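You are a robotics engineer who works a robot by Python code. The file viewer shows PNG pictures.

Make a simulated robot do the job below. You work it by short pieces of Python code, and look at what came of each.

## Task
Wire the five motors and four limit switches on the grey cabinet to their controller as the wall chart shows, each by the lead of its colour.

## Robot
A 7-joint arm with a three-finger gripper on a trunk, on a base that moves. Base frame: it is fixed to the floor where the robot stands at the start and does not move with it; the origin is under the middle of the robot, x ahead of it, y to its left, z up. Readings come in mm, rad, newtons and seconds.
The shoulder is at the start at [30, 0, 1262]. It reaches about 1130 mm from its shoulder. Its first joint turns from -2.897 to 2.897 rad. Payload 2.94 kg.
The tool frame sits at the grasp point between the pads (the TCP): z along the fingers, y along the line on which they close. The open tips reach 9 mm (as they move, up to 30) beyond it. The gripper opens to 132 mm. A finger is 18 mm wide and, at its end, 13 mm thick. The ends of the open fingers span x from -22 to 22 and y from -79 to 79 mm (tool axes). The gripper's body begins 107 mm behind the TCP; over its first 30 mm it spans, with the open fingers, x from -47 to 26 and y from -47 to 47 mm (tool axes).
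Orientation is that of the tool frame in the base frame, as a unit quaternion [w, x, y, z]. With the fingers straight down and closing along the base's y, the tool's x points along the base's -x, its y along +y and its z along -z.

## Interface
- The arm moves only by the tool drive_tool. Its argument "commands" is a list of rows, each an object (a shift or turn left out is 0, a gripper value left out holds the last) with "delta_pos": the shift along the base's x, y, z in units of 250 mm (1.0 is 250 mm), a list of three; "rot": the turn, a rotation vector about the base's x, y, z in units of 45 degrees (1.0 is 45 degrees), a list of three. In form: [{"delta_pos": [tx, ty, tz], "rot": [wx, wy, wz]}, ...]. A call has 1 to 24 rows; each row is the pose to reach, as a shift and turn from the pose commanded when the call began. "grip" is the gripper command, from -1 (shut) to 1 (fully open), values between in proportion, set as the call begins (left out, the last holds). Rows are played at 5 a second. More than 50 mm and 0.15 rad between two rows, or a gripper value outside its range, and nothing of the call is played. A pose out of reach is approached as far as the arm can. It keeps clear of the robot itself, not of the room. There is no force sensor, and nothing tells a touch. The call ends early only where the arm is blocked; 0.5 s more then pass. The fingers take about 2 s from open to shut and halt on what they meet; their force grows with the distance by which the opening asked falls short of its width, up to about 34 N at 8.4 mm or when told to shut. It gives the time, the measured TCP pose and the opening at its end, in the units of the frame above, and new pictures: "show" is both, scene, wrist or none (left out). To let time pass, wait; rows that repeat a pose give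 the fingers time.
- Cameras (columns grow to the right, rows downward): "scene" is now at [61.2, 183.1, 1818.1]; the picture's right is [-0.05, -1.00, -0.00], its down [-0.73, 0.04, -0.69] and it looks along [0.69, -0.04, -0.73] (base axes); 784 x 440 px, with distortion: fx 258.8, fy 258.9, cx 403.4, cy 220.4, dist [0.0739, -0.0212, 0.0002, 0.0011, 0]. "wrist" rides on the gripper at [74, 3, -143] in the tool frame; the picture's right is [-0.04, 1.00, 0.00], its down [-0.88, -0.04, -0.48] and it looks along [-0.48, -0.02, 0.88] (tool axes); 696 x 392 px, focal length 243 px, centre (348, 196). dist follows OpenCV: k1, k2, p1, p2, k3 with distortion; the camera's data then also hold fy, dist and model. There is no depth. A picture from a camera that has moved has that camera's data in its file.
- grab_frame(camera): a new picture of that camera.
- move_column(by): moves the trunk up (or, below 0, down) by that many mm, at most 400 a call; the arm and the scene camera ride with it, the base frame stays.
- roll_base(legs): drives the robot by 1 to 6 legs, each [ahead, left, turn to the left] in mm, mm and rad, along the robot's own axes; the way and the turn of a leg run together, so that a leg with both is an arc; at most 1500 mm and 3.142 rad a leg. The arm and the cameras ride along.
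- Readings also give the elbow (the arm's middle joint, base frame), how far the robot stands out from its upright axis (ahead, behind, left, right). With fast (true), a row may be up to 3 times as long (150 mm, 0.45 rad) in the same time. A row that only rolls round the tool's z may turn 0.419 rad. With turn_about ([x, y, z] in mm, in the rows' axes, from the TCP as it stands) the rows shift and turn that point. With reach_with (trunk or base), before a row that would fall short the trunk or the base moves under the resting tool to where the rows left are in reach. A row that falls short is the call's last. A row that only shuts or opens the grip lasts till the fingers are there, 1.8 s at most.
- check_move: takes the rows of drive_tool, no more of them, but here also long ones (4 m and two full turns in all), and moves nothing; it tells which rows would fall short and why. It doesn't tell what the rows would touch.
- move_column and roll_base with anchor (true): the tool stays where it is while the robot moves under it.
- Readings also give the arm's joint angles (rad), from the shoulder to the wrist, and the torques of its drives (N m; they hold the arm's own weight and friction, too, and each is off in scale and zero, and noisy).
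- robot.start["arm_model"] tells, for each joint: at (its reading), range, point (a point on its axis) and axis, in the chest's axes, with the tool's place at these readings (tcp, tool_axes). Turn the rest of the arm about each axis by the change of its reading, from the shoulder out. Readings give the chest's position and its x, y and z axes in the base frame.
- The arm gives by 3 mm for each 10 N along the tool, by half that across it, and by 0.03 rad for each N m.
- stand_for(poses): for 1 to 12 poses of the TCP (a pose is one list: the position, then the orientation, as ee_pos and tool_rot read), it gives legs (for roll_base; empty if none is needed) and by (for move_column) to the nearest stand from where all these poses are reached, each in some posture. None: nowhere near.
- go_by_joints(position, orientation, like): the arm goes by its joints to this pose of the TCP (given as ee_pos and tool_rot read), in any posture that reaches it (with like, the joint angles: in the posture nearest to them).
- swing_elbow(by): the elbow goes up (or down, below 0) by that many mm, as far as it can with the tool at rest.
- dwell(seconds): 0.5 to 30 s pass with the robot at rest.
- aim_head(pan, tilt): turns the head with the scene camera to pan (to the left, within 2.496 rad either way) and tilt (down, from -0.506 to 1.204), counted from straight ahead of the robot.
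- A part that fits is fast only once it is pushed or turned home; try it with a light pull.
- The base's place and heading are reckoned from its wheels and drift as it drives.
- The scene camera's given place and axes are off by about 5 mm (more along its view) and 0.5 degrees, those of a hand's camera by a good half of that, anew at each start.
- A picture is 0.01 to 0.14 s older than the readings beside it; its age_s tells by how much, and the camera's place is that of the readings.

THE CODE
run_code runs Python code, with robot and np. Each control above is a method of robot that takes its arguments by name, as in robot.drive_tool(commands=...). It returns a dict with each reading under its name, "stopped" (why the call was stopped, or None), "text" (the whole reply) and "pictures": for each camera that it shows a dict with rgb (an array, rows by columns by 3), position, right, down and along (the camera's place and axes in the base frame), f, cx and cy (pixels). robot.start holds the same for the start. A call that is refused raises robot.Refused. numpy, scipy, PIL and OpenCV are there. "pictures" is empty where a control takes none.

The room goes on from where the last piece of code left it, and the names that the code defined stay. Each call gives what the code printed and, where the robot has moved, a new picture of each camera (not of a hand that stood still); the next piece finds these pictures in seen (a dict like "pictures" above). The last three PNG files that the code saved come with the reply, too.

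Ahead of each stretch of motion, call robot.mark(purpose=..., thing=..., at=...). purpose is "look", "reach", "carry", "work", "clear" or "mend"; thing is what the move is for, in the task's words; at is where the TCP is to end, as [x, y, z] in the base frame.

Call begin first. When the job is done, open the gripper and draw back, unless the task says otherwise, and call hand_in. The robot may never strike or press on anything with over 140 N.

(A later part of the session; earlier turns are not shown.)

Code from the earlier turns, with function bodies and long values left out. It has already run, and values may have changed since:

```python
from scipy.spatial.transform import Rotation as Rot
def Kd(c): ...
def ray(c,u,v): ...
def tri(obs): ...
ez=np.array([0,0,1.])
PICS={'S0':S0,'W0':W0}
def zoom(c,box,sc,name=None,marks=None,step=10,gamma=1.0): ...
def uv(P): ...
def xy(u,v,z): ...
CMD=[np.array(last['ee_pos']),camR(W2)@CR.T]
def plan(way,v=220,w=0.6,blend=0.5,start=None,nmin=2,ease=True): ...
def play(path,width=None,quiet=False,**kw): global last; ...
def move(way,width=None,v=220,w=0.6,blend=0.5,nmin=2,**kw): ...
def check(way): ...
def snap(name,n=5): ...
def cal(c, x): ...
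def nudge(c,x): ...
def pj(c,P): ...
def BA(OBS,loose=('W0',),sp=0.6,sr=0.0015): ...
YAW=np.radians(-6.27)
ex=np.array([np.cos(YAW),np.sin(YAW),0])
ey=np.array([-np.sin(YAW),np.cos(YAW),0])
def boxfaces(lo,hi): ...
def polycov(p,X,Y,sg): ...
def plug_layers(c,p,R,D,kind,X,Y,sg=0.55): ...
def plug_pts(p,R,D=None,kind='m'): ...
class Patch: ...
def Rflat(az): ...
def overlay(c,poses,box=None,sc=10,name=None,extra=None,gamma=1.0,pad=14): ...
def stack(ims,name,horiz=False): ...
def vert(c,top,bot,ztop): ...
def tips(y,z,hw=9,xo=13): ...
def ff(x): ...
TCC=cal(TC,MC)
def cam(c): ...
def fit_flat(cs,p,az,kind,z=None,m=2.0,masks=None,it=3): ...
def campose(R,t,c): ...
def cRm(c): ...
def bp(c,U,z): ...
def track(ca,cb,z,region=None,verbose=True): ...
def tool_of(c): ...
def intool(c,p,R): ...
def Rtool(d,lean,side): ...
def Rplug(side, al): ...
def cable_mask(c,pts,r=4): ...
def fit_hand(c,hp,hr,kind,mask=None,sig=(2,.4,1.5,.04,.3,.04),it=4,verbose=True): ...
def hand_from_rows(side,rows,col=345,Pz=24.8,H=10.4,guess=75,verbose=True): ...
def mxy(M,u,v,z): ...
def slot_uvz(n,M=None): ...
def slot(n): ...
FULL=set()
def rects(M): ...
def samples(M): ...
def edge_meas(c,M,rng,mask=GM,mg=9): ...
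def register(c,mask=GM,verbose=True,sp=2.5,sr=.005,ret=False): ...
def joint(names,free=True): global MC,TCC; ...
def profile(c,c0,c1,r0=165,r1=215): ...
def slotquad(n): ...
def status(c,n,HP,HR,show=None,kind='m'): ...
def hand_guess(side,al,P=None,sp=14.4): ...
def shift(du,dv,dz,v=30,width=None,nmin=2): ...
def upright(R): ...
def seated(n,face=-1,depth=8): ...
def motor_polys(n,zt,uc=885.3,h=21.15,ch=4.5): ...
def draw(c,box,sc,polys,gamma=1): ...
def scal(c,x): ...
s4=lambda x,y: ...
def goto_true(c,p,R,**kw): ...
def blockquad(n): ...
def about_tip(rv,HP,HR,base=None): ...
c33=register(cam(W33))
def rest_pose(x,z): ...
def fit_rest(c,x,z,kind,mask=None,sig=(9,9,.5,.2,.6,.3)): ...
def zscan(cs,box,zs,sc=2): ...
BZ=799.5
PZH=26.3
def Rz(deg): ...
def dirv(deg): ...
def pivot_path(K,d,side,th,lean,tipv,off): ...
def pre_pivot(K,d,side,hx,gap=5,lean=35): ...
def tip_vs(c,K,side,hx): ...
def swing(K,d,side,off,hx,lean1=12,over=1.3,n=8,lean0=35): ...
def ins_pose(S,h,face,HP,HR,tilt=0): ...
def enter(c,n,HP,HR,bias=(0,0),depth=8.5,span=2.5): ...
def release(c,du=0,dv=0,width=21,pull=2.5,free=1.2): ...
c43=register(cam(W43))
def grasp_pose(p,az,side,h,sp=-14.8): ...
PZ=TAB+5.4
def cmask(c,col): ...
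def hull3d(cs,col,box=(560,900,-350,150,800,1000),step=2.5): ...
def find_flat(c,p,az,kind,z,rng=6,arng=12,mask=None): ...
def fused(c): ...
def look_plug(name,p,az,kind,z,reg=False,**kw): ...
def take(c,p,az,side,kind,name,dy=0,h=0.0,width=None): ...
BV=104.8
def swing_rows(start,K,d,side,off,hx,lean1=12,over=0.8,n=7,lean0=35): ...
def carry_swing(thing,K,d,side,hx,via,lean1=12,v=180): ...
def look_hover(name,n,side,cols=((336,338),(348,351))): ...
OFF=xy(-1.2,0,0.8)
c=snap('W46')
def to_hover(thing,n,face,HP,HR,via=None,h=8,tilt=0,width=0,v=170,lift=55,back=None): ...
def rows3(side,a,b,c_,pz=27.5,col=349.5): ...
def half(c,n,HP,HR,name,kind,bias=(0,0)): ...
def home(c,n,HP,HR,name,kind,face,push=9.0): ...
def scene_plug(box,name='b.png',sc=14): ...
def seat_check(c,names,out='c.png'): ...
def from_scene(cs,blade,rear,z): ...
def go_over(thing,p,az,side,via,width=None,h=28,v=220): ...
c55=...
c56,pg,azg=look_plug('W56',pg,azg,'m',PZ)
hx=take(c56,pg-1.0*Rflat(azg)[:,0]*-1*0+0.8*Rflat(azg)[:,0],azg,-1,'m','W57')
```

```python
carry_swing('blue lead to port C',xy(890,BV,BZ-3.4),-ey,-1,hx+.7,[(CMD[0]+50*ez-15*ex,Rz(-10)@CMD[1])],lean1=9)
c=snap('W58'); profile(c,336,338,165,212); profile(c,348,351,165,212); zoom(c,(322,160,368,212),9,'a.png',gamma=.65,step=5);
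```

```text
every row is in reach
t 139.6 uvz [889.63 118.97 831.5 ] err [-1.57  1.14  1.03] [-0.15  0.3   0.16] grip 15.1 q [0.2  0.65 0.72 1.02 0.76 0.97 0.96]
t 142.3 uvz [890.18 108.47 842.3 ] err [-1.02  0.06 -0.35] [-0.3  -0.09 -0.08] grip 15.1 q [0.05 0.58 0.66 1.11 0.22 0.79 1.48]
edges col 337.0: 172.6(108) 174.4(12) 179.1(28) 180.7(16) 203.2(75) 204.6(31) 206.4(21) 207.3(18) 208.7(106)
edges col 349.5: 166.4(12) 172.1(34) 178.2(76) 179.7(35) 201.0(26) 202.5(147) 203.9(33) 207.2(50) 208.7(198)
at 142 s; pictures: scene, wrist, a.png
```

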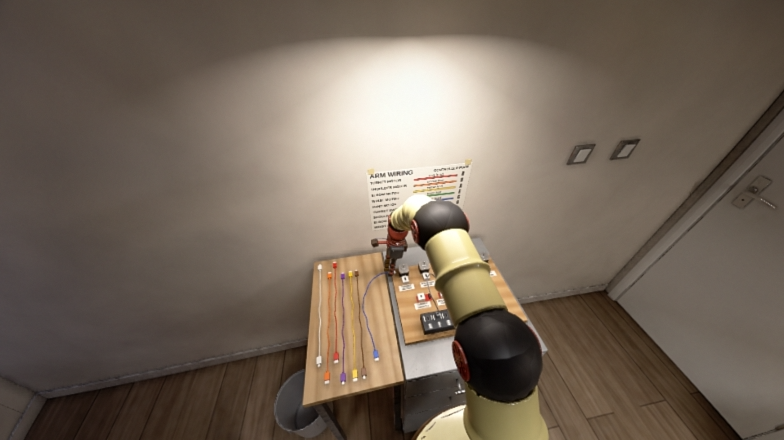

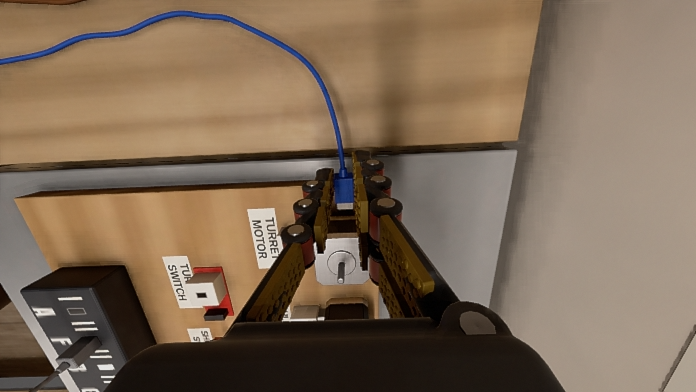

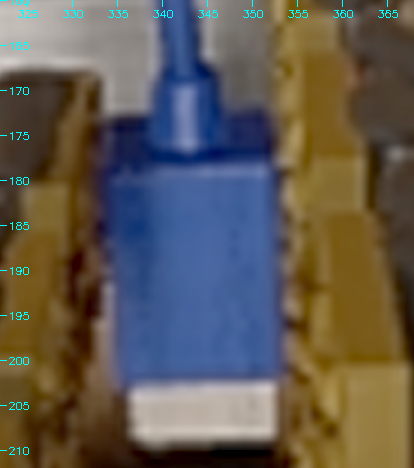

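```python
def swing_rows(start,K,d,side,off,hx,lean1=12):
    TH=np.array([38,46,55,64,73,82,90.]); LE=np.array([38,38,36,31,24,(24+lean1)/2-.5,lean1]); over=[1.5,2.5,2.2,1.8,1.4,1.0,0.8]; dz=[-2,-2.8,-2.4,-1.6,-.8,0,.6]
    PP=pivot_path(K,d,side,TH,LE,(hx+8-6.5,2.1),off)
    return [((start+PP[0][0]+dz[0]*ez)/2,PP[0][1])]+[(p+d*o+ez*z,R) for (p,R),o,z in zip(PP,over,dz)]
def pre_pivot(K,d,side,hx,gap=5,lean=38):
    R=Rtool(d,lean,side); return K-2*ez-d*gap-R@np.array([side*(hx+8),0,PZH-2.1])-OFF,R
hx=17.5; Kp=xy(890,BV,BZ-4); pre,Rp=pre_pivot(Kp,-ey,-1,hx)
robot.mark(purpose='mend',thing='blue plug, swung upright in the grip',at=pre.tolist())
move([(pre+11*ez+4*ey,Rp),(pre,Rp)],v=60,w=.6)
play(swing_rows(pre,Kp,-ey,-1,OFF,hx+.5,11))
c=snap('W59'); profile(c,336,338,165,212); profile(c,348,351,165,212); zoom(c,(322,160,368,212),9,'a.png',gamma=.65,step=5);
```

```text
t 145.0 uvz [889.47 114.02 829.  ] err [-1.73 -0.97  1.53] [-0.17  0.26  0.02] grip 15.1 q [0.22 0.67 0.71 1.03 0.81 1.   0.92]
t 147.0 uvz [889.63 110.72 842.3 ] err [-1.57  3.26  0.44] [0.21 0.13 0.01] grip 15.1 q [0.06 0.58 0.64 1.12 0.28 0.81 1.42]
edges col 337.0: 169.3(66) 170.7(27) 182.4(67) 183.6(56) 184.7(24) 190.4(22) 193.4(12) 207.6(21) 209.5(21)
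edges col 349.5: 167.2(21) 168.5(97) 169.8(28) 181.4(53) 182.6(32) 183.8(16) 189.7(30) 207.5(19) 209.5(18)
at 147 s; pictures: scene, wrist, a.png
```

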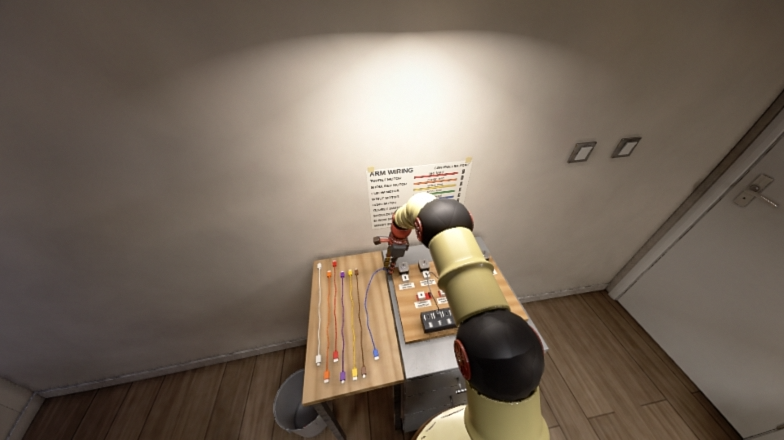

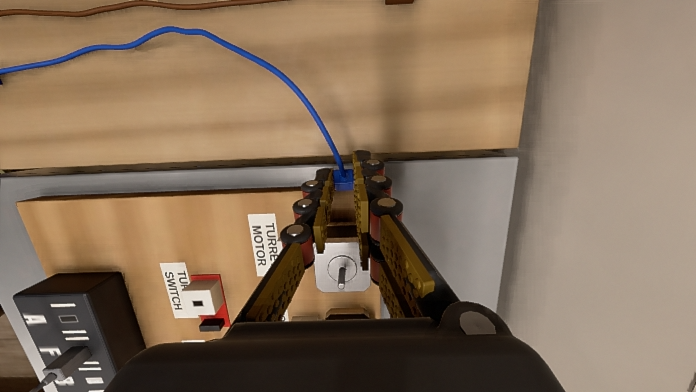

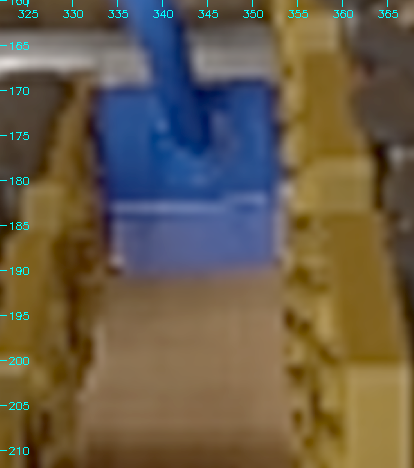

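```python
Rv=Rtool(-ey,0,-1); robot.mark(purpose='mend',thing='blue plug, gripped anew',at=xy(890,170,811).tolist())
move([(CMD[0]+8*ez+20*ey,None),(xy(890,172,835),Rv),(xy(890,174,820),Rv)],v=70,w=.5)
play([(CMD[0].copy(),CMD[1])],width=21)
move([(xy(890,178,812),Rv)],v=25)
c=snap('W60'); profile(c,341,346,165,230); zoom(c,(315,150,375,230),7,'a.png',gamma=.65,step=5);
```

```text
t 148.9 uvz [888.04 175.54 824.4 ] err [-1.96  1.54  4.4 ] [-0.15 -0.17  0.11] grip 15.1 q [-0.11  0.64  0.61  1.08 -0.01  0.8   1.79]
t 150.4 uvz [889.63 173.9  821.8 ] err [-0.37 -0.1   1.8 ] [-0.25  0.07  0.27] grip 20.9 q [-0.11  0.65  0.61  1.08 -0.01  0.8   1.79]
t 151.5 uvz [887.58 176.99 814.2 ] err [-2.42 -1.01  2.2 ] [-0.25  0.07  0.27] grip 20.9 q [-0.12  0.66  0.61  1.07 -0.01  0.79  1.8 ]
edges col 343.5: 165.7(17) 167.5(39) 174.5(65) 176.8(86) 199.2(27) 200.7(124) 202.6(17) 207.3(72) 223.5(148) 229.3(84)
at 152 s; pictures: scene, wrist, a.png
```

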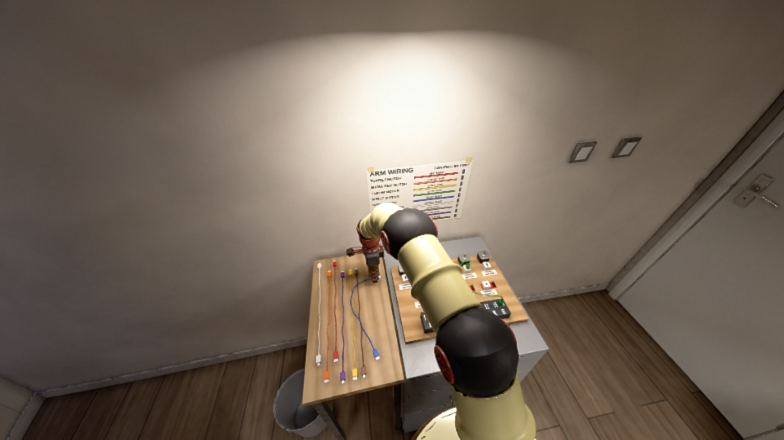

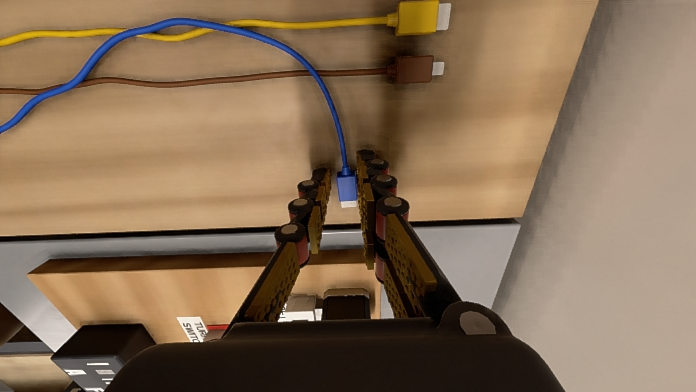

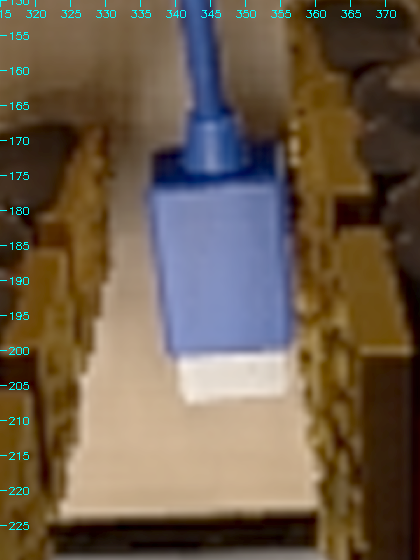

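```python
def hx_from_row(side,row,col=343.5):
    """place of the body's front face in the hand, from the row of the body/blade border"""
    o,r=ray(TCC,col,row); z=PZH-5.4 if side<0 else PZH-2.1; return abs((o+r*(z-o[2])/r[2])[0])
def close_on(c,p,az,side,kind,name,hx=21.0):
    g,Rg=grasp_pose(p,az,side,-0.3,sp=-(hx-6.5)); g,Rg=goto_true(c,g,Rg); print('last step',uv(g-CMD[0]))
    play([((CMD[0]+g)/2+(g-CMD[0])*[.4,.4,0],Rg),(g,Rg)],quiet=True)
    play([(CMD[0].copy(),CMD[1])],width=11.5)
    c=snap(name); pk=profile(c,341,346,*((196,216) if side<0 else (146,158))); row=max(pk,key=lambda a:a[1])[0] if side>0 else [a for a in pk if a[1]>.45*max(b[1] for b in pk)][0][0]
    h=hx_from_row(side,row); print('hx %.1f'%h,last['joint torques'][:4])
    overlay(dict(TCC,rgb=c['rgb']),[(np.array([side*h,0,PZH]),Rplug(side,0),kind)],sc=6,pad=12,name='a.png',gamma=.8); return h
print([round(hx_from_row(-1,r),1) for r in(203.2,207.2,208.2)],[round(hx_from_row(1,r),1) for r in(152.5,151.6)])
c60=fused(PICS['W60']); pg=bp(c60,[(348,200.7)],PZ+5.4)[0]; pg,azg=find_flat(c60,pg,YAW-np.pi/2,'m',PZ,rng=3,arng=6); print(uv(pg),np.degrees(azg-YAW),intool(c60,pg,Rflat(azg))[0])
hx=close_on(c60,pg,YAW-np.pi/2,-1,'m','W61')
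```

```text
[np.float64(17.9), np.float64(21.5), np.float64(22.5)] [np.float64(22.1), np.float64(22.8)]
[890.55 159.69 782.9 ] -86.2982752689554 [-18.19   2.44  30.63]
last step [ 2.46  2.72 -4.48]
t 154.0 uvz [890.86 180.98 809.1 ] err [-1.59  0.26  1.58] [-0.26  0.11  0.05] grip 15.3 q [-0.12  0.68  0.61  1.07 -0.    0.79  1.8 ]
edges col 343.5: 206.2(46) 207.5(194) 208.8(49) 212.2(22) 213.6(101)
hx 21.8 [-0.05, -31.54, -25.9, -12.31]
at 154 s; pictures: scene, wrist, a.png
```

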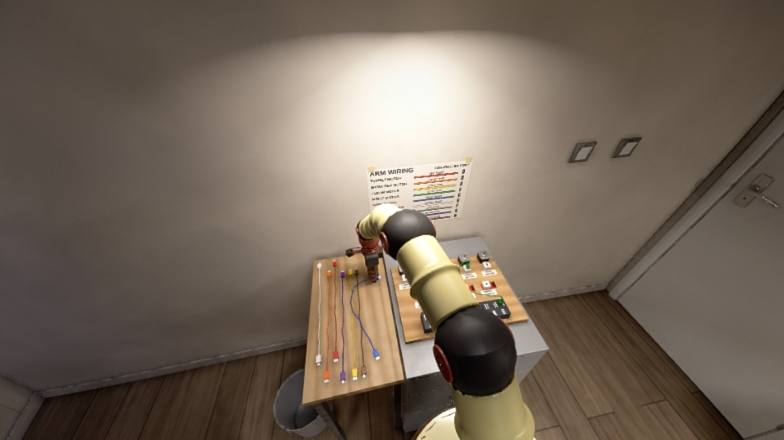

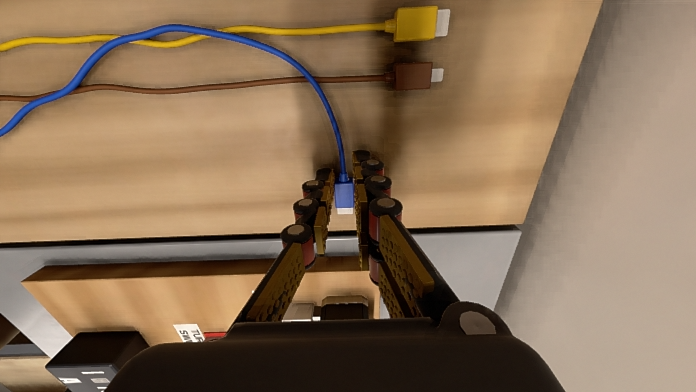

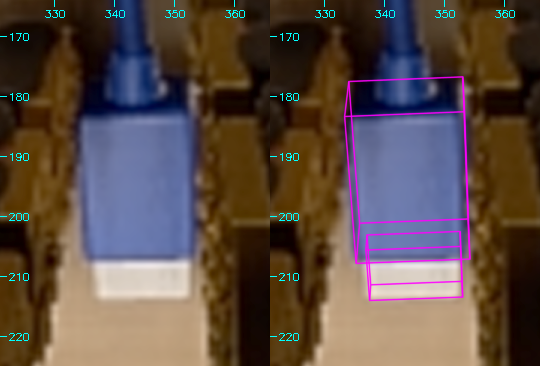

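```python
Kp=xy(890,BV,BZ-4); pre,Rp=pre_pivot(Kp,-ey,-1,hx)
robot.mark(purpose='carry',thing='blue lead to port C',at=pre.tolist())
move([(CMD[0]+32*ez-12*ey,Rtool(-ey,12,-1)),(pre+6*ez+8*ey,Rp),(pre,Rp)],v=90,w=.6)
b=swing_rows(pre,Kp,-ey,-1,OFF,hx-.7,12); robot.mark(purpose='work',thing='blue plug, swung upright in the grip',at=b[-1][0].tolist()); play(b)
c=snap('W62'); profile(c,336,338,165,212); profile(c,348,351,165,212); zoom(c,(322,160,368,212),9,'a.png',gamma=.65,step=5);
cs=scene_plug((385,235,480,350),sc=8)
```

```text
t 156.8 uvz [889.77 118.58 830.  ] err [-1.43  0.19 -0.12] [0.08 0.32 0.12] grip 15.3 q [0.21 0.67 0.69 1.04 0.82 1.   0.91]
t 158.8 uvz [888.79 107.41 847.2 ] err [-2.41  0.42  2.21] [0.1  0.09 0.01] grip 15.3 q [0.07 0.58 0.63 1.14 0.3  0.81 1.4 ]
edges col 337.0: 167.4(24) 169.0(14) 171.5(25) 176.7(17) 181.5(63) 183.0(50) 186.3(13) 187.9(44) 189.9(14) 194.2(47) 195.5(36) 196.6(75) 197.8(28) 207.6(13) 209.5(12)
edges col 349.5: 167.3(17) 171.2(13) 173.5(21) 176.6(24) 180.8(16) 182.4(89) 183.8(25) 190.5(13) 195.4(61) 196.6(55) 197.8(30) 207.4(12)
at 159 s; pictures: scene, wrist, a.png, b.png
```

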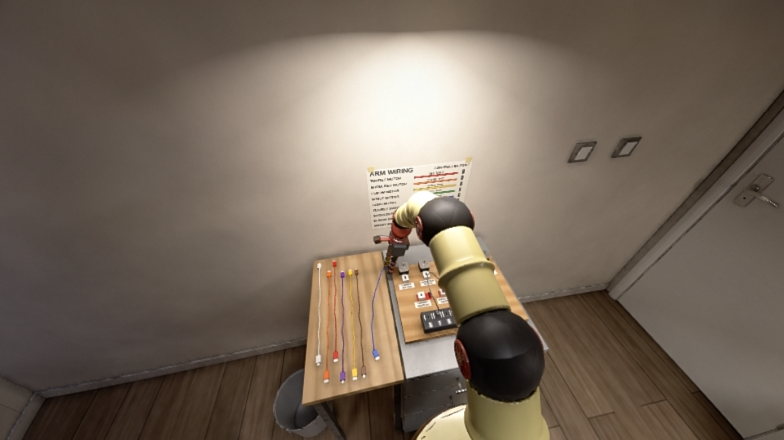

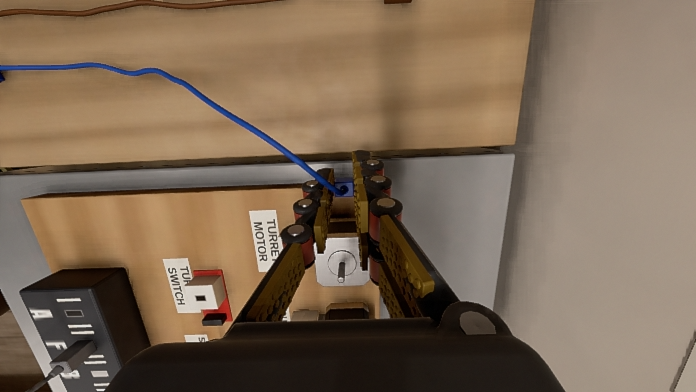

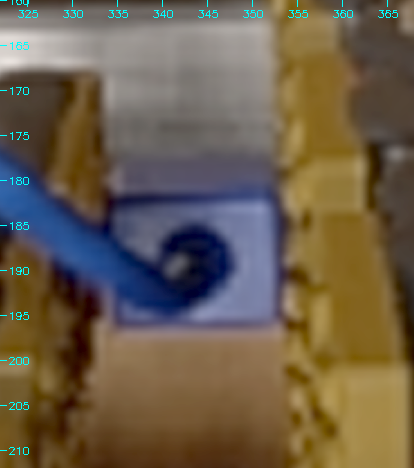

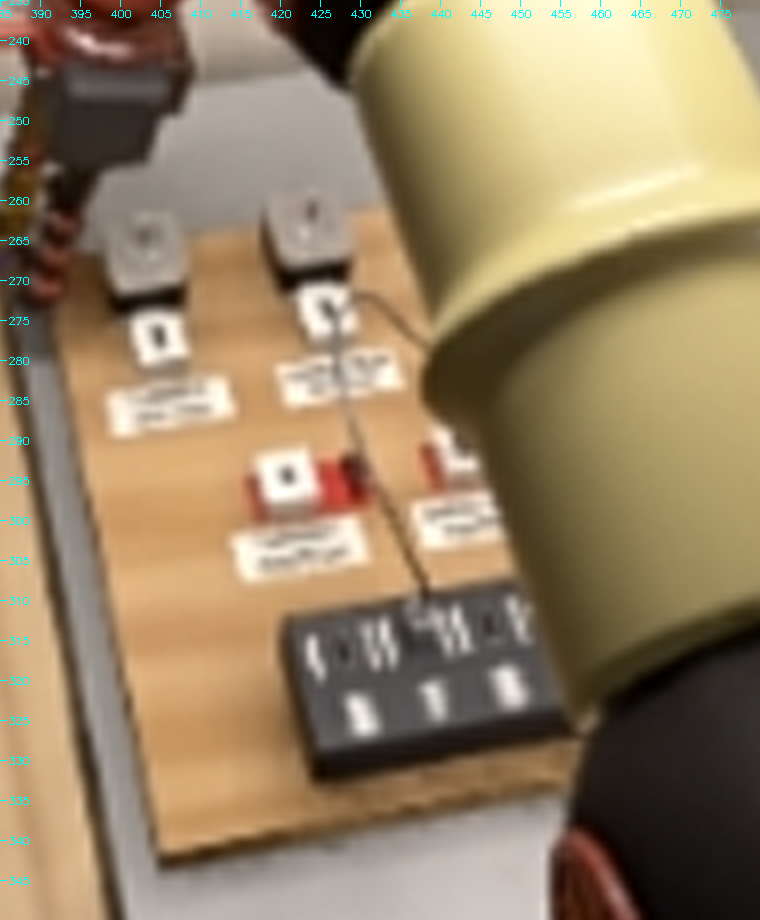

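```python
o,r=ray(cs,430,272)
for z in(940,970,1000): print(uv(o+r*(z-o[2])/r[2]))
HP,HR=rows3(-1,176.6,181.8,196.0,pz=28.5)
Rg=ins_pose(slot('C'),8,-1,HP,HR)[1]
to_hover('blue lead into port C','C',-1,HP,HR,via=[(xy(740,125,1040),Rg),(xy(575,20,1040),Rg),(xy(590,-120,960),Rg)],lift=90,back=-25*ex+10*ey,v=200)
c63=look_hover('W63','C',-1)
```

```text
[763.16 -21.71 940.  ]
[742.01 -13.35 970.  ]
[ 720.86   -4.98 1000.  ]
P x,z, swing [-7.46 28.3  77.25] res [ 0.1   0.73 -0.91 -0.29 -0.65] tip [-12.41   0.    50.15]
every row is in reach
t 163.7 uvz [ 654.99 -127.03  894.1 ] err [-0.13 -1.86  1.56] [0.17 0.14 0.  ] grip 15.1 q [0.56 0.07 0.81 1.65 0.3  0.73 0.88]
reg n 241 med px 0.17 corr [ 0.48 -0.56 -0.1 ] [-0.07 -0.13 -0.04]
edges col 337.0: 167.1(21) 173.0(20) 174.9(80) 176.7(91) 190.6(28) 194.2(12) 195.7(56) 199.4(173) 201.6(169) 203.8(16)
edges col 349.5: 174.4(114) 175.7(103) 182.4(28) 183.7(24) 188.3(13) 190.5(22) 192.4(18) 196.6(40) 198.5(131) 201.5(141) 210.3(95)
at 164 s; pictures: scene, wrist, a.png
```

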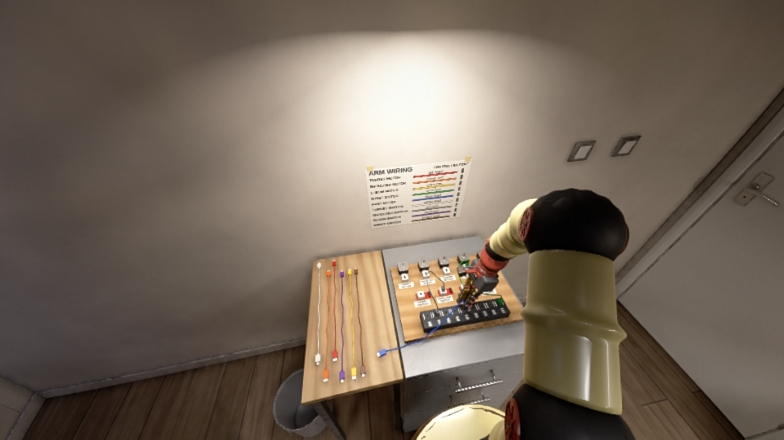

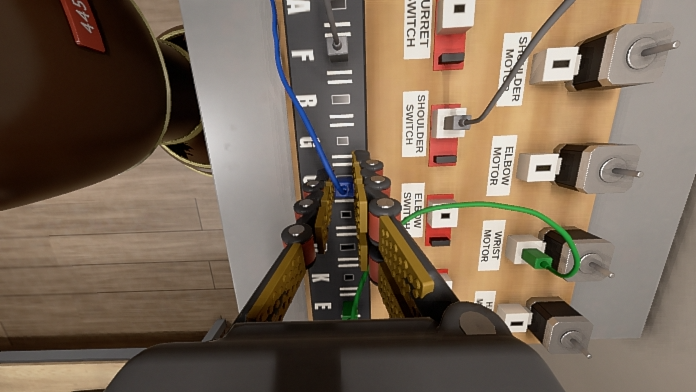

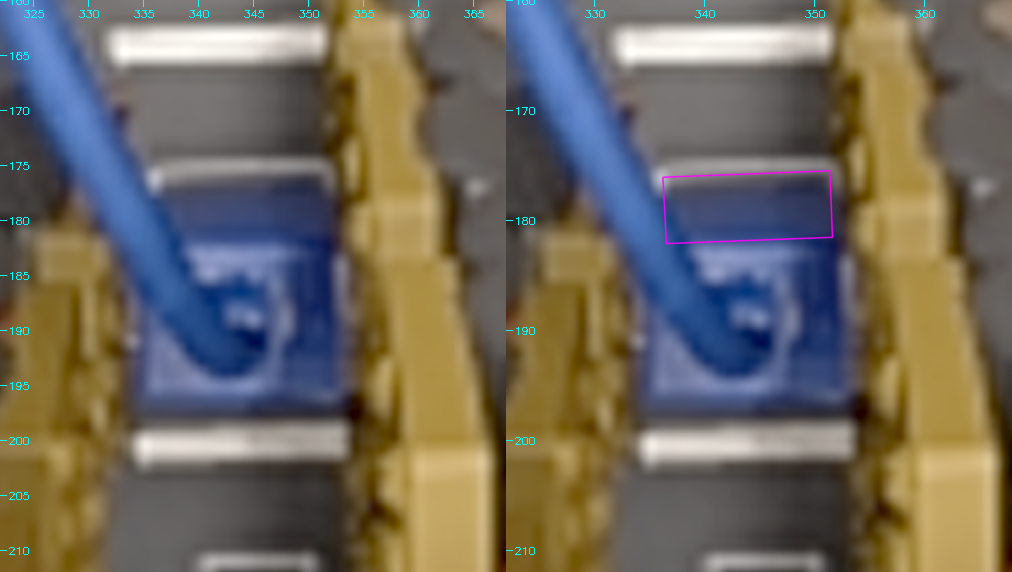

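```python
def insert(c,n,HP,HR,k,kind,face,bias=(0,0),push=8.5):
    c=half(c,n,HP,HR,'W%d'%k,kind,bias)
    t,Rt=tool_of(c); z=(t+Rt@(HP+HR[:,0]*8)-slot(n))[2]; lag=(t-CMD[0])[2]
    if z<-3.0 and lag<7.5: c=home(c,n,HP,HR,'W%d'%(k+1),kind,face,push)
    else: print('NOT IN?'); overlay(c,[(t+Rt@HP,Rt@HR,kind)],sc=9,pad=10,name='a.png',gamma=.7,extra=[slotquad(n)])
    return c
def home(c,n,HP,HR,name,kind,face,push=9.0):
    robot.mark(purpose='work',thing='plug pushed home',at=(CMD[0]-push*ez).tolist())
    p0=CMD[0].copy(); play([(p0-push*k*ez,CMD[1]) for k in(.37,.74,1)],quiet=True)
    c=register(cam(snap(name)),verbose=False); print('home',last['joint torques'][:4]); side=np.sign(HP[0]); profile(c,348,351,*((172,205) if side<0 else (152,186)))
    e,p,R=status(c,n,HP,HR)
    overlay(c,[(*seated(n,face),kind)],box=(324,168,364,208) if side<0 else (324,150,364,190),sc=7,name='a.png',gamma=.7); return c
HP,HR=rows3(-1,176.8,182.1,196.3,pz=28.5)
c65=insert(c63,'C',HP,HR,64,'m',-1)
```

```text
P x,z, swing [-7.68 28.29 77.43] res [ 0.1   0.77 -0.96 -0.31 -0.73] tip [-12.56   0.    50.15]
tip-slot uvz [ 0.72 -0.66  8.08] tilt u,v deg -0.1 0.2 twist -0.0 tool-cmd [-0.37 -0.55  0.92]
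t 165.4 uvz [ 652.9  -124.44  882.2 ] err [-1.51  0.07  6.24] [0.25 0.04 0.16] grip 15.1 q [0.56 0.09 0.82 1.65 0.32 0.7  0.87]
reg n 243 med px 0.18 corr [ 1.88  0.18 -0.23] [-0.15  0.13 -0.03]
[0.58, -14.9, -18.25, -8.72]
edges col 349.5: 167.3(36) 168.7(163) 176.6(26) 181.3(18) 182.5(25) 183.7(20) 192.4(15) 195.1(15) 196.5(127) 199.5(132) 203.8(125) 206.7(151) 209.0(14)
tip-slot uvz [ 0.09  0.79 -3.52] tilt u,v deg -0.0 0.3 twist -0.0 tool-cmd [-0.38  0.14  5.89]
home [1.23, -11.19, -14.46, -7.91]
edges col 349.5: 175.5(13) 182.3(25) 183.6(21) 187.5(14) 188.8(12) 192.4(16) 195.1(14) 196.3(48) 197.6(126) 199.2(20) 200.6(153)
tip-slot uvz [ 0.09  0.68 -8.02] tilt u,v deg -0.0 0.4 twist -0.0 tool-cmd [-0.34 -0.02  9.9 ]
at 166 s; pictures: scene, wrist, a.png
```

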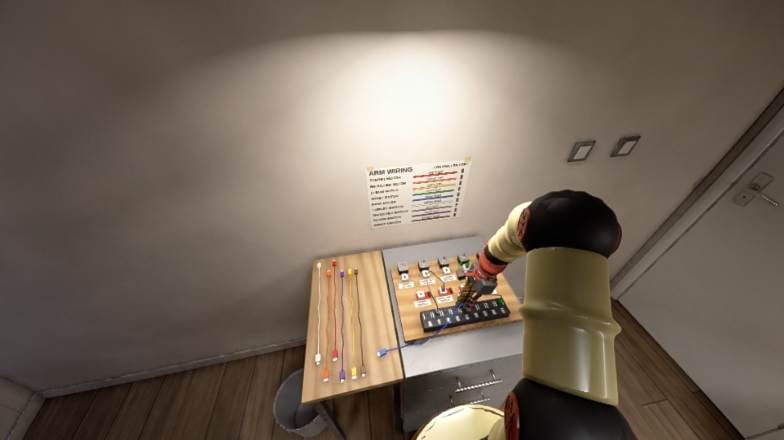

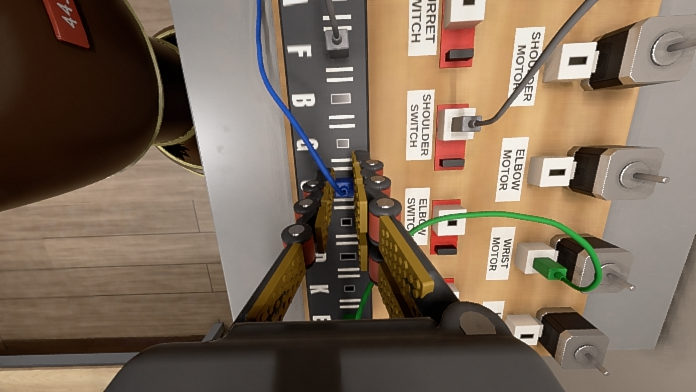

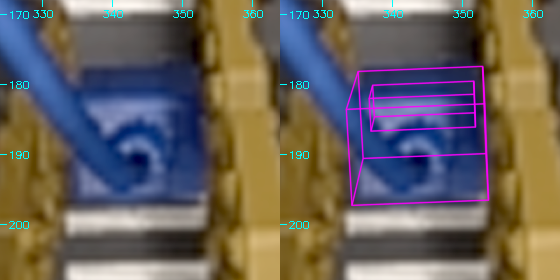

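```python
release(c65,dv=0.3,width=23); FULL.add('C')
seat_check(c65,[('M4',-1),('F',-1)])
cs=scene_plug((368,335,408,370),sc=10)
```

```text
t 167.0 uvz [ 653.22 -123.7   876.9 ] err [-1.19  0.51 -1.76] [0.25 0.04 0.16] grip 15.1 q [0.56 0.09 0.82 1.65 0.32 0.7  0.86]
light pull: hand rose -0.0 mm [0.8, -21.44, -23.43, -9.83]
open 22.7 167.9
at 168 s; pictures: scene, wrist, c.png, b.png
```

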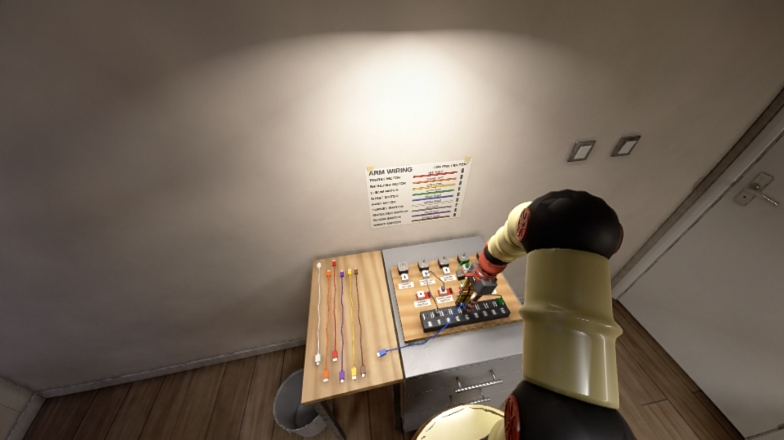

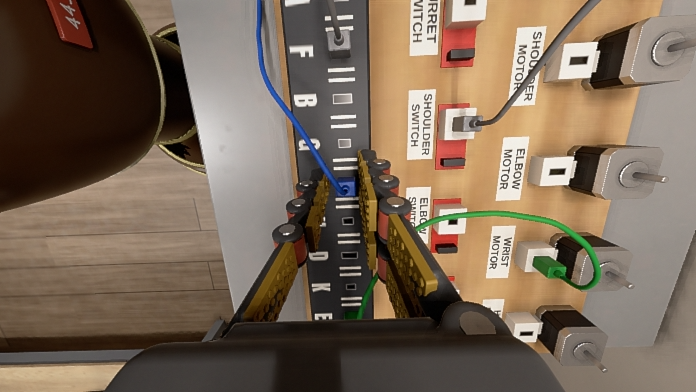

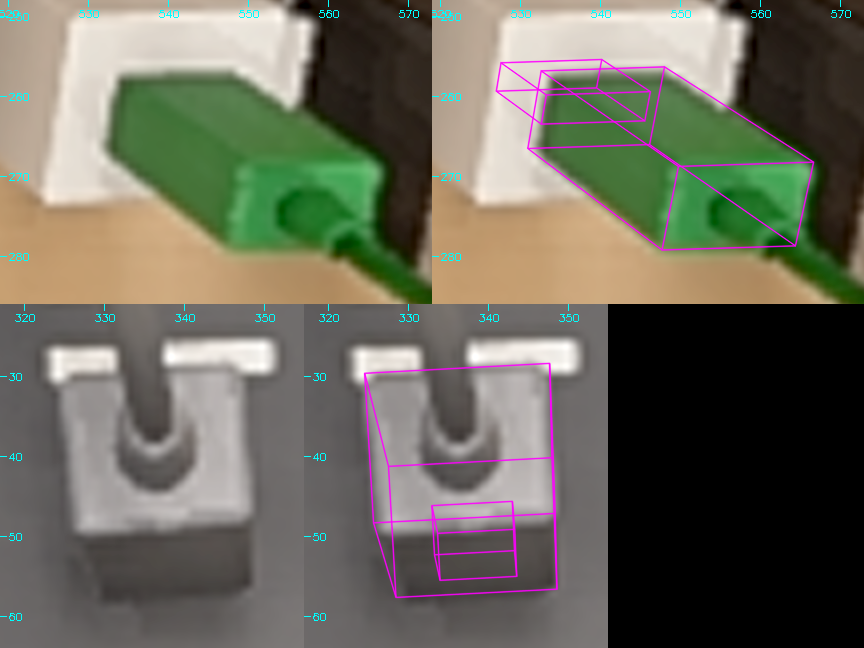

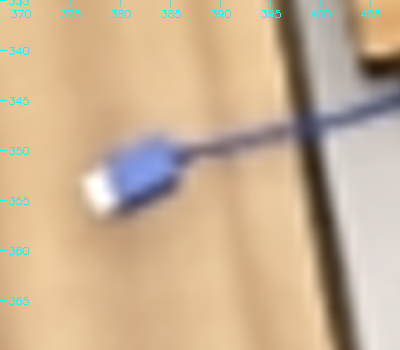

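```python
pg,azg=from_scene(cs,(377.8,354.2),(385.3,351.2),PZ)
go_over('free plug of the blue lead',pg,azg,-1,[(CMD[0]-CMD[1][:,2]*65,None),(xy(560,-70,960),Rtool(dirv(135),0,1)),(xy(560,110,930),Rtool(dirv(220),0,1))],h=18)
c66,pg,azg=look_plug('W66',pg,azg,'m',PZ)
```

```text
[583.   195.66 782.9 ] 97.30018013333199
would fall short: row 9, 10 (row 9: joint 4, 7 at its end (1 is at the shoulder); short by 10.0 mm and 1.379 rad; another posture of the arm reaches the last pose; with reach_with the robot looks for a place from which the rows are in reach)
Traceback (most recent call last):
  File "code90", line 3, in <module>
    go_over('free plug of the blue lead',pg,azg,-1,[(CMD[0]-CMD[1][:,2]*65,None),(xy(560,-70,960),Rtool(dirv(135),0,1)),(xy(560,110,930),Rtool(dirv(220),0,1))],h=18)
    ~~~~~~~^^^^^^^^^^^^^^^^^^^^^^^^^^^^^^^^^^^^^^^^^^^^^^^^^^^^^^^^^^^^^^^^^^^^^^^^^^^^^^^^^^^^^^^^^^^^^^^^^^^^^^^^^^^^^^^^^^^^^^^^^^^^^^^^^^^^^^^^^^^^^^^^^^^^^^^^^^
  File "code74", line 6, in go_over
    way=via+[(g+60*ez,Rg),(g,Rg)]; r=check(way); assert 'every row' in r['text']; move(way,v=v,w=.7,width=width)
                                                        ^^^^^^^^^^^^^^^^^^^^^^^^
AssertionError
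at 168 s; pictures: scene, wrist
```

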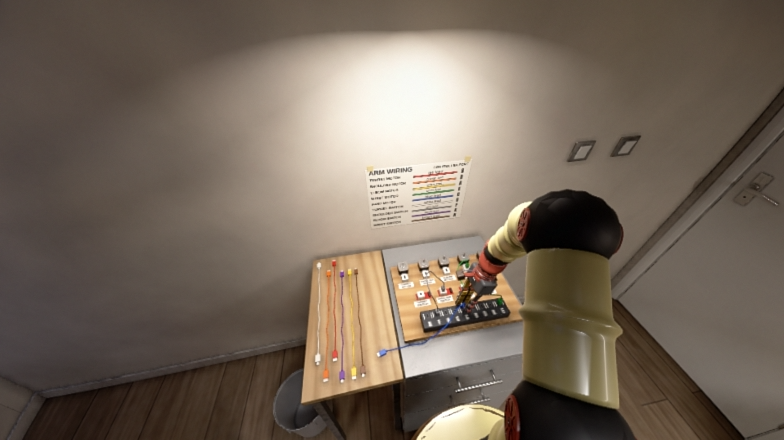

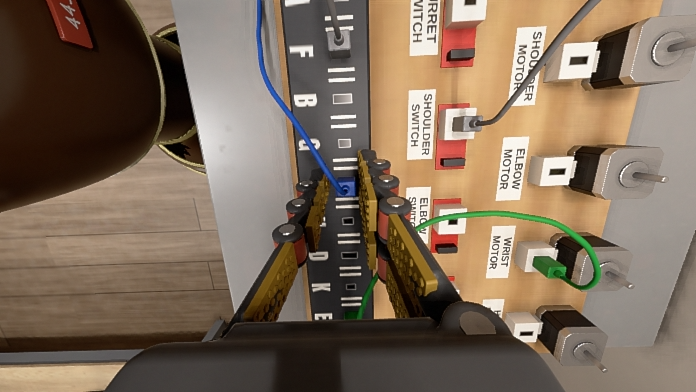

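```python
def rows_of(path,base):
    out=[];prev=np.zeros(3)
    for p,R in path:
        rv=Rot.from_matrix(R@base[1].T).as_rotvec(); n=np.linalg.norm(rv)
        if n>1e-6:
            alt=rv*(1-2*np.pi/n)
            if np.linalg.norm(alt-prev)<np.linalg.norm(rv-prev): rv=alt
        prev=rv; out.append({'delta_pos':((p-base[0])/250).tolist(),'rot':(rv/(np.pi/4)).tolist()})
    return out
go_over('free plug of the blue lead',pg,azg,-1,[(CMD[0]-CMD[1][:,2]*65,None),(xy(560,-70,960),Rtool(dirv(135),0,1)),(xy(560,110,930),Rtool(dirv(220),0,1))],h=18)
c66,pg,azg=look_plug('W66',pg,azg,'m',PZ)
```

```text
every row is in reach
t 175.3 uvz [585.69 173.2  827.6 ] err [-0.02 -1.33  0.3 ] [-0.02  0.16  0.27] grip 22.7 q [-0.27 -0.03  0.93  1.83  0.01  0.41 -1.33]
plug [581.6  193.63 782.9 ] az 102.4 in tool [-19.59   0.99  45.  ] true-cmd [-0.5 -0.2  0.6]
at 175 s; pictures: scene, wrist, a.png
```

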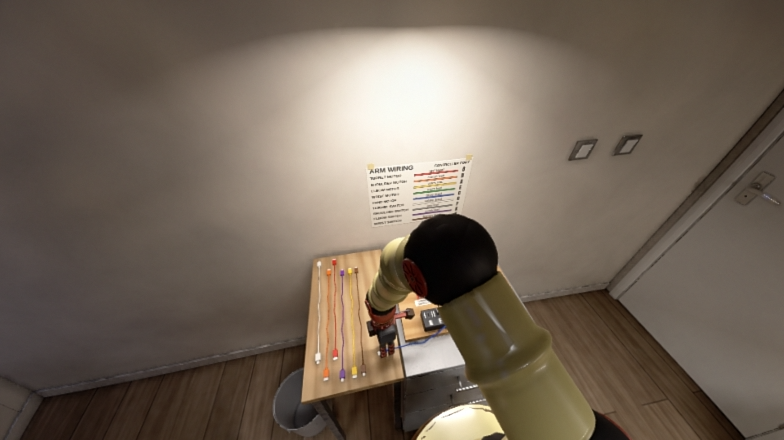

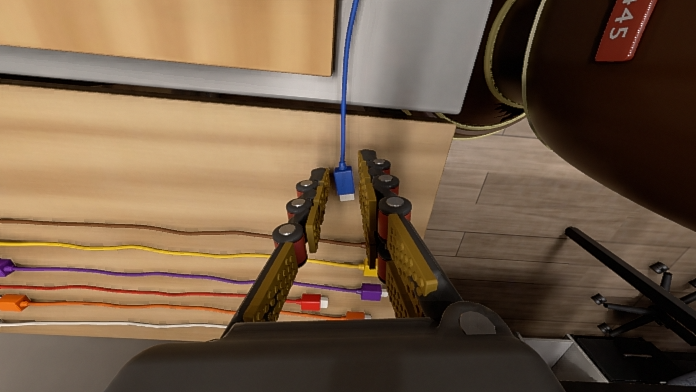

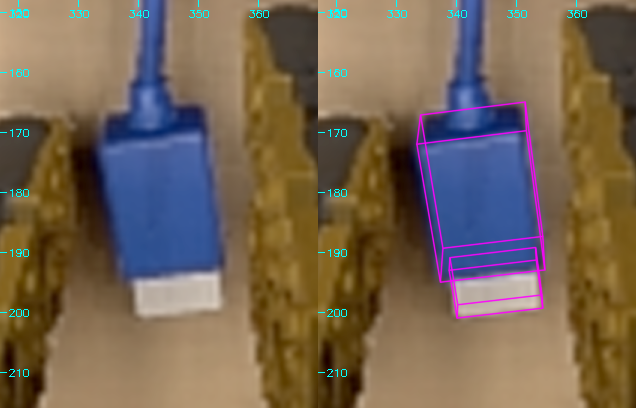

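```python
def take2(c,p,az,side,kind,k,z=None,width=None,reg=False,mask=None):
    z=PZ if z is None else z
    g,Rg=grasp_pose(p,az,side,3.0,sp=-14.5); g,Rg=goto_true(c,g,Rg); move([(g,Rg)],v=45,w=.4,width=width,quiet=True,nmin=3)
    snap('W%d'%k); c=register(cam(PICS['W%d'%k])) if reg else fused(PICS['W%d'%k]); p,az=find_flat(c,p,az,kind,z,rng=3,arng=0,mask=mask); print('low look',uv(p),'az %.1f'%np.degrees(az-YAW),intool(c,p,Rflat(az))[0])
    az0=np.arctan2(*(side*tool_of(c)[1][:,0])[[1,0]]); p2=p-Rflat(az)[:,0]*14.5+Rflat(az0)[:,0]*14.5
    return close_on(c,p2,az0,side,kind,'W%d'%(k+1))
hx=take2(c66,pg,azg,-1,'m',67)
```

```text
low look [580.8  193.88 782.9 ] az 103.1 [-20.56   0.52  29.47]
last step [-0.11 -0.42 -3.34]
t 178.7 uvz [585.09 172.23 809.9 ] err [-1.4  -0.67  1.54] [ 0.28 -0.   -0.15] grip 15.4 q [-0.27  0.    0.96  1.81  0.01  0.37 -1.41]
edges col 343.5: 205.1(19) 206.5(147) 207.9(20) 211.2(15) 212.7(71)
hx 20.9 [-0.39, -15.76, -19.0, -6.65]
at 179 s; pictures: scene, wrist, a.png
```

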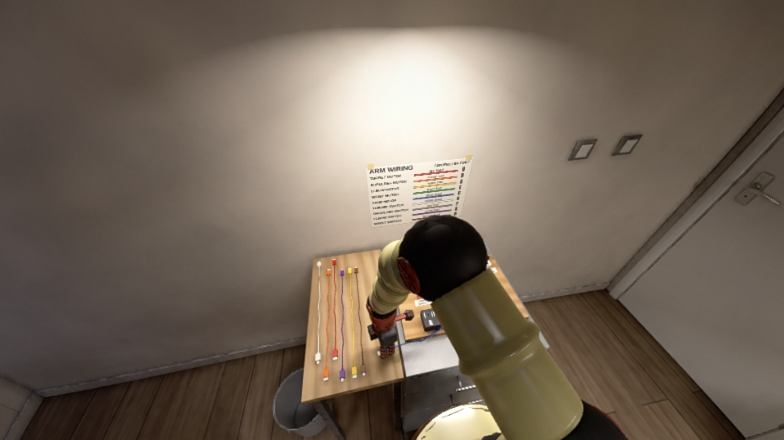

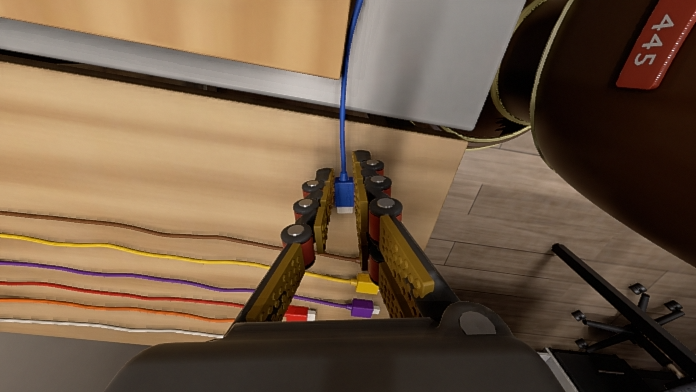

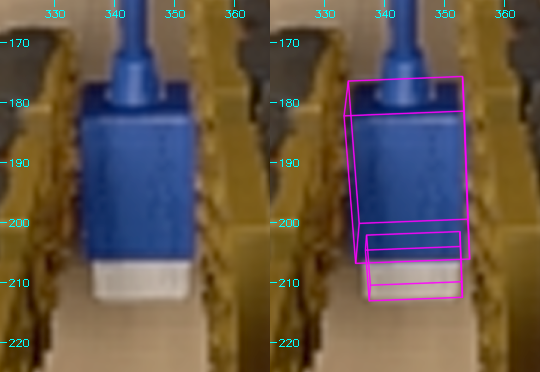

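```python
print([uv(p) for p in bp(fused(PICS['W68']),[(341,77),(346,10)],BZ)],[uv(p) for p in bp(c66,[(331,74),(335,10)],BZ)])
def carry_swing(thing,K,d,side,hx,via,lean1=12,v=180,name=None):
    pre,Rp=pre_pivot(K,d,side,hx); robot.mark(purpose='carry',thing=thing,at=pre.tolist())
    way=via+[(pre+30*ez-8*d,Rp),(pre,Rp)]; r=check(way); assert 'every row' in r['text']
    a=plan(way,v=v,w=.7); b=swing_rows(pre,K,d,side,OFF,hx-.7,lean1); play(a,quiet=True)
    robot.mark(purpose='work',thing=thing+', plug swung upright in the grip',at=b[-1][0].tolist()); play(b)
    c=snap(name); r0,r1=(165,208) if side<0 else (150,190); profile(c,336,338,r0,r1); profile(c,348,351,r0,r1); zoom(c,(324,r0,364,r1),9,'a.png',gamma=.65,step=5)
BU=600.2
carry_swing('blue lead to the hand motor',xy(BU,72,BZ-4),ex,-1,hx,[(CMD[0]+50*ez-20*ey-8*ex,Rz(-25)@CMD[1])],name='W69')
```

```text
[array([597.98, 102.82, 799.5 ]), array([600.23,  71.96, 799.5 ])] [array([598.68, 102.81, 799.5 ]), array([598.16,  69.91, 799.5 ])]
every row is in reach
t 184.6 uvz [595.62  71.78 844.  ] err [-3.59 -0.22 -0.07] [-0.19  0.18  0.18] grip 15.4 q [0.   0.07 0.85 1.76 0.03 0.67 0.08]
edges col 337.0: 174.6(39) 180.6(39) 195.4(76) 196.8(14) 204.6(12)
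edges col 349.5: 174.0(21) 180.5(54) 181.7(16) 194.4(54) 195.7(20)
at 185 s; pictures: scene, wrist, a.png
```

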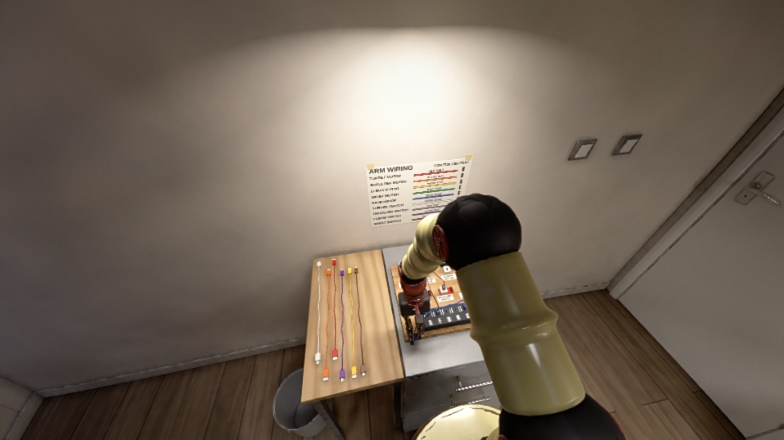

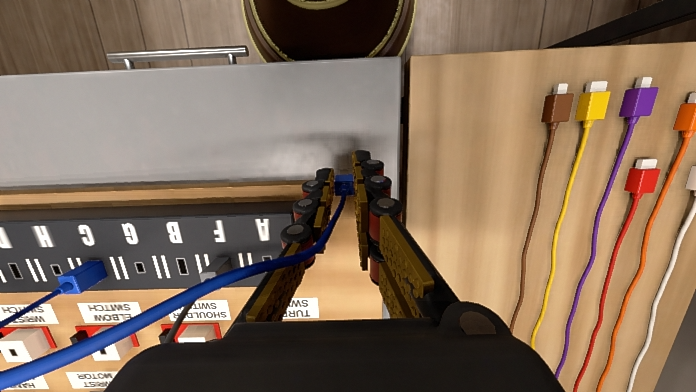

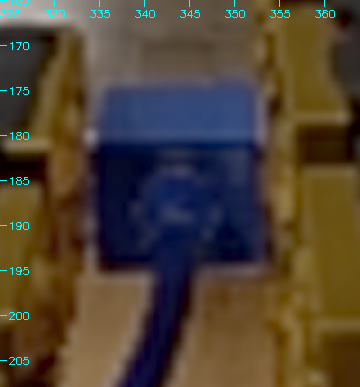

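```python
HP,HR=rows3(-1,174.0,180.4,194.5,pz=28.3)
Rg=ins_pose(slot('M5'),8,-1,HP,HR,2)[1]
to_hover('blue lead into the hand motor','M5',-1,HP,HR,via=[(xy(565,-70,975),Rz(-40)@CMD[1]),(xy(690,-260,1010),Rg)],lift=70,back=-25*ex,v=180,tilt=2)
c70=look_hover('W70','M5',-1)
```

```text
P x,z, swing [-5.77 28.14 80.22] res [ 0.14  0.74 -0.92 -0.23 -0.09] tip [-9.58  0.   50.21]
every row is in reach
t 190.3 uvz [ 840.04 -305.99  874.1 ] err [-2.88 -0.4  -1.05] [-0.02  0.17  0.01] grip 15.0 q [0.66 0.68 0.48 1.05 0.2  0.99 0.91]
reg n 148 med px 0.13 corr [1.12 0.34 0.04] [-0.16 -0.03  0.02]
edges col 337.0: 166.8(25) 172.9(58) 174.0(56) 180.3(16) 181.7(24) 194.9(21) 196.6(30) 200.7(21) 202.3(52) 203.7(15)
edges col 349.5: 168.1(13) 170.2(22) 172.2(186) 173.7(87) 174.9(18) 181.3(71) 182.6(68) 183.9(12) 194.4(54) 195.5(64) 196.6(31)
at 190 s; pictures: scene, wrist, a.png
```

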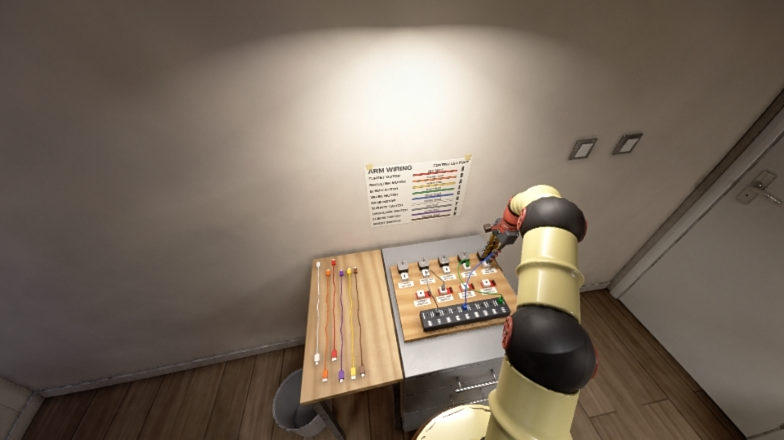

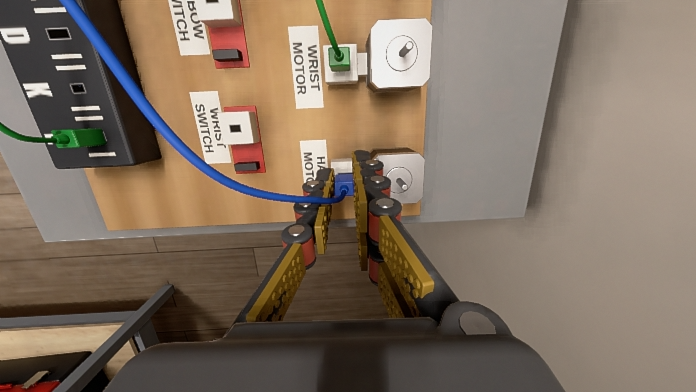

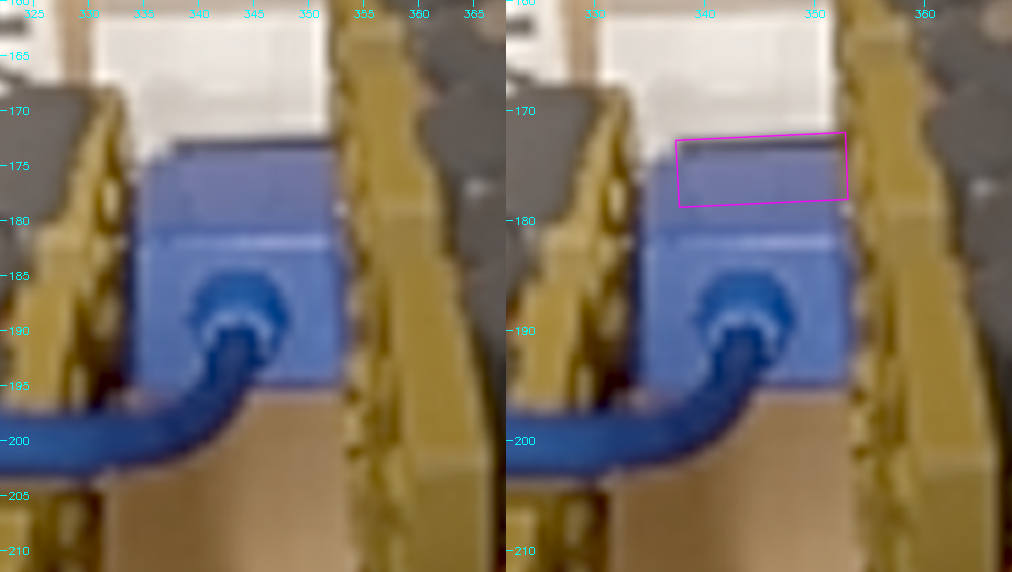

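```python
def enter(c,n,HP,HR,bias=(0,0),depth=8.5,span=2.5):
    t,Rt=tool_of(c); tl=HP+HR[:,0]*8; tip=t+Rt@tl; S=slot(n)+bias[0]*ex+bias[1]*ey; ax=Rt@HR[:,0]
    a=-(ax@ey); a=a if abs(a)>np.radians(.8) else 0; pn,R=about_tip(a*ex,HP,HR)
    r=Rot.from_rotvec(a*ex).as_matrix()@Rt@(tl-TCC['position']); r=(r@ey)/(-r[2])*ey-ez
    base=pn+S-tip; h=(tip-S)[2]
    pts=([base-r*span+ez*(h-span)*.4] if h>span+2 else [])+[base-r*span,base-r*0.8,base+r*0.9,base+r*span,base+r*span*.4-ez*(depth*.65-span*.4),base-ez*depth]
    return play([(p,R) for p in pts],quiet=True)
def half(c,n,HP,HR,name,kind,bias=(0,0)):
    e,p,R=status(c,n,HP,HR); assert abs(R[:,0]@ey)<0.1 and np.abs(e[:2]).max()<4
    enter(c,n,HP,HR,bias=bias)
    c=register(cam(snap(name)),verbose=False); print('half',last['joint torques'][:4]); side=np.sign(HP[0]); profile(c,348,351,*((172,205) if side<0 else (152,186)))
    status(c,n,HP,HR); return c
HP,HR=rows3(-1,173.7,181.3,195.2,pz=28.5)
c72=insert(c70,'M5',HP,HR,71,'m',-1,bias=(-.35,0))
```

```text
P x,z, swing [-6.19 28.31 82.79] res [ 0.18  0.8  -1.03 -0.28 -0.23] tip [-9.    0.   50.53]
tip-slot uvz [-0.89 -0.32  6.01] tilt u,v deg 1.9 2.5 twist -0.0 tool-cmd [-1.98 -0.85 -0.97]
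half [0.1, -27.12, -21.94, -10.57]
edges col 349.5: 173.6(142) 175.7(14) 180.2(20) 181.4(59) 182.7(52) 194.4(54) 195.5(71) 196.7(34)
tip-slot uvz [ 0.75  0.37 -2.57] tilt u,v deg 2.1 -0.2 twist 0.1 tool-cmd [-1.08 -0.34  4.94]
NOT IN?
at 192 s; pictures: scene, wrist, a.png
```

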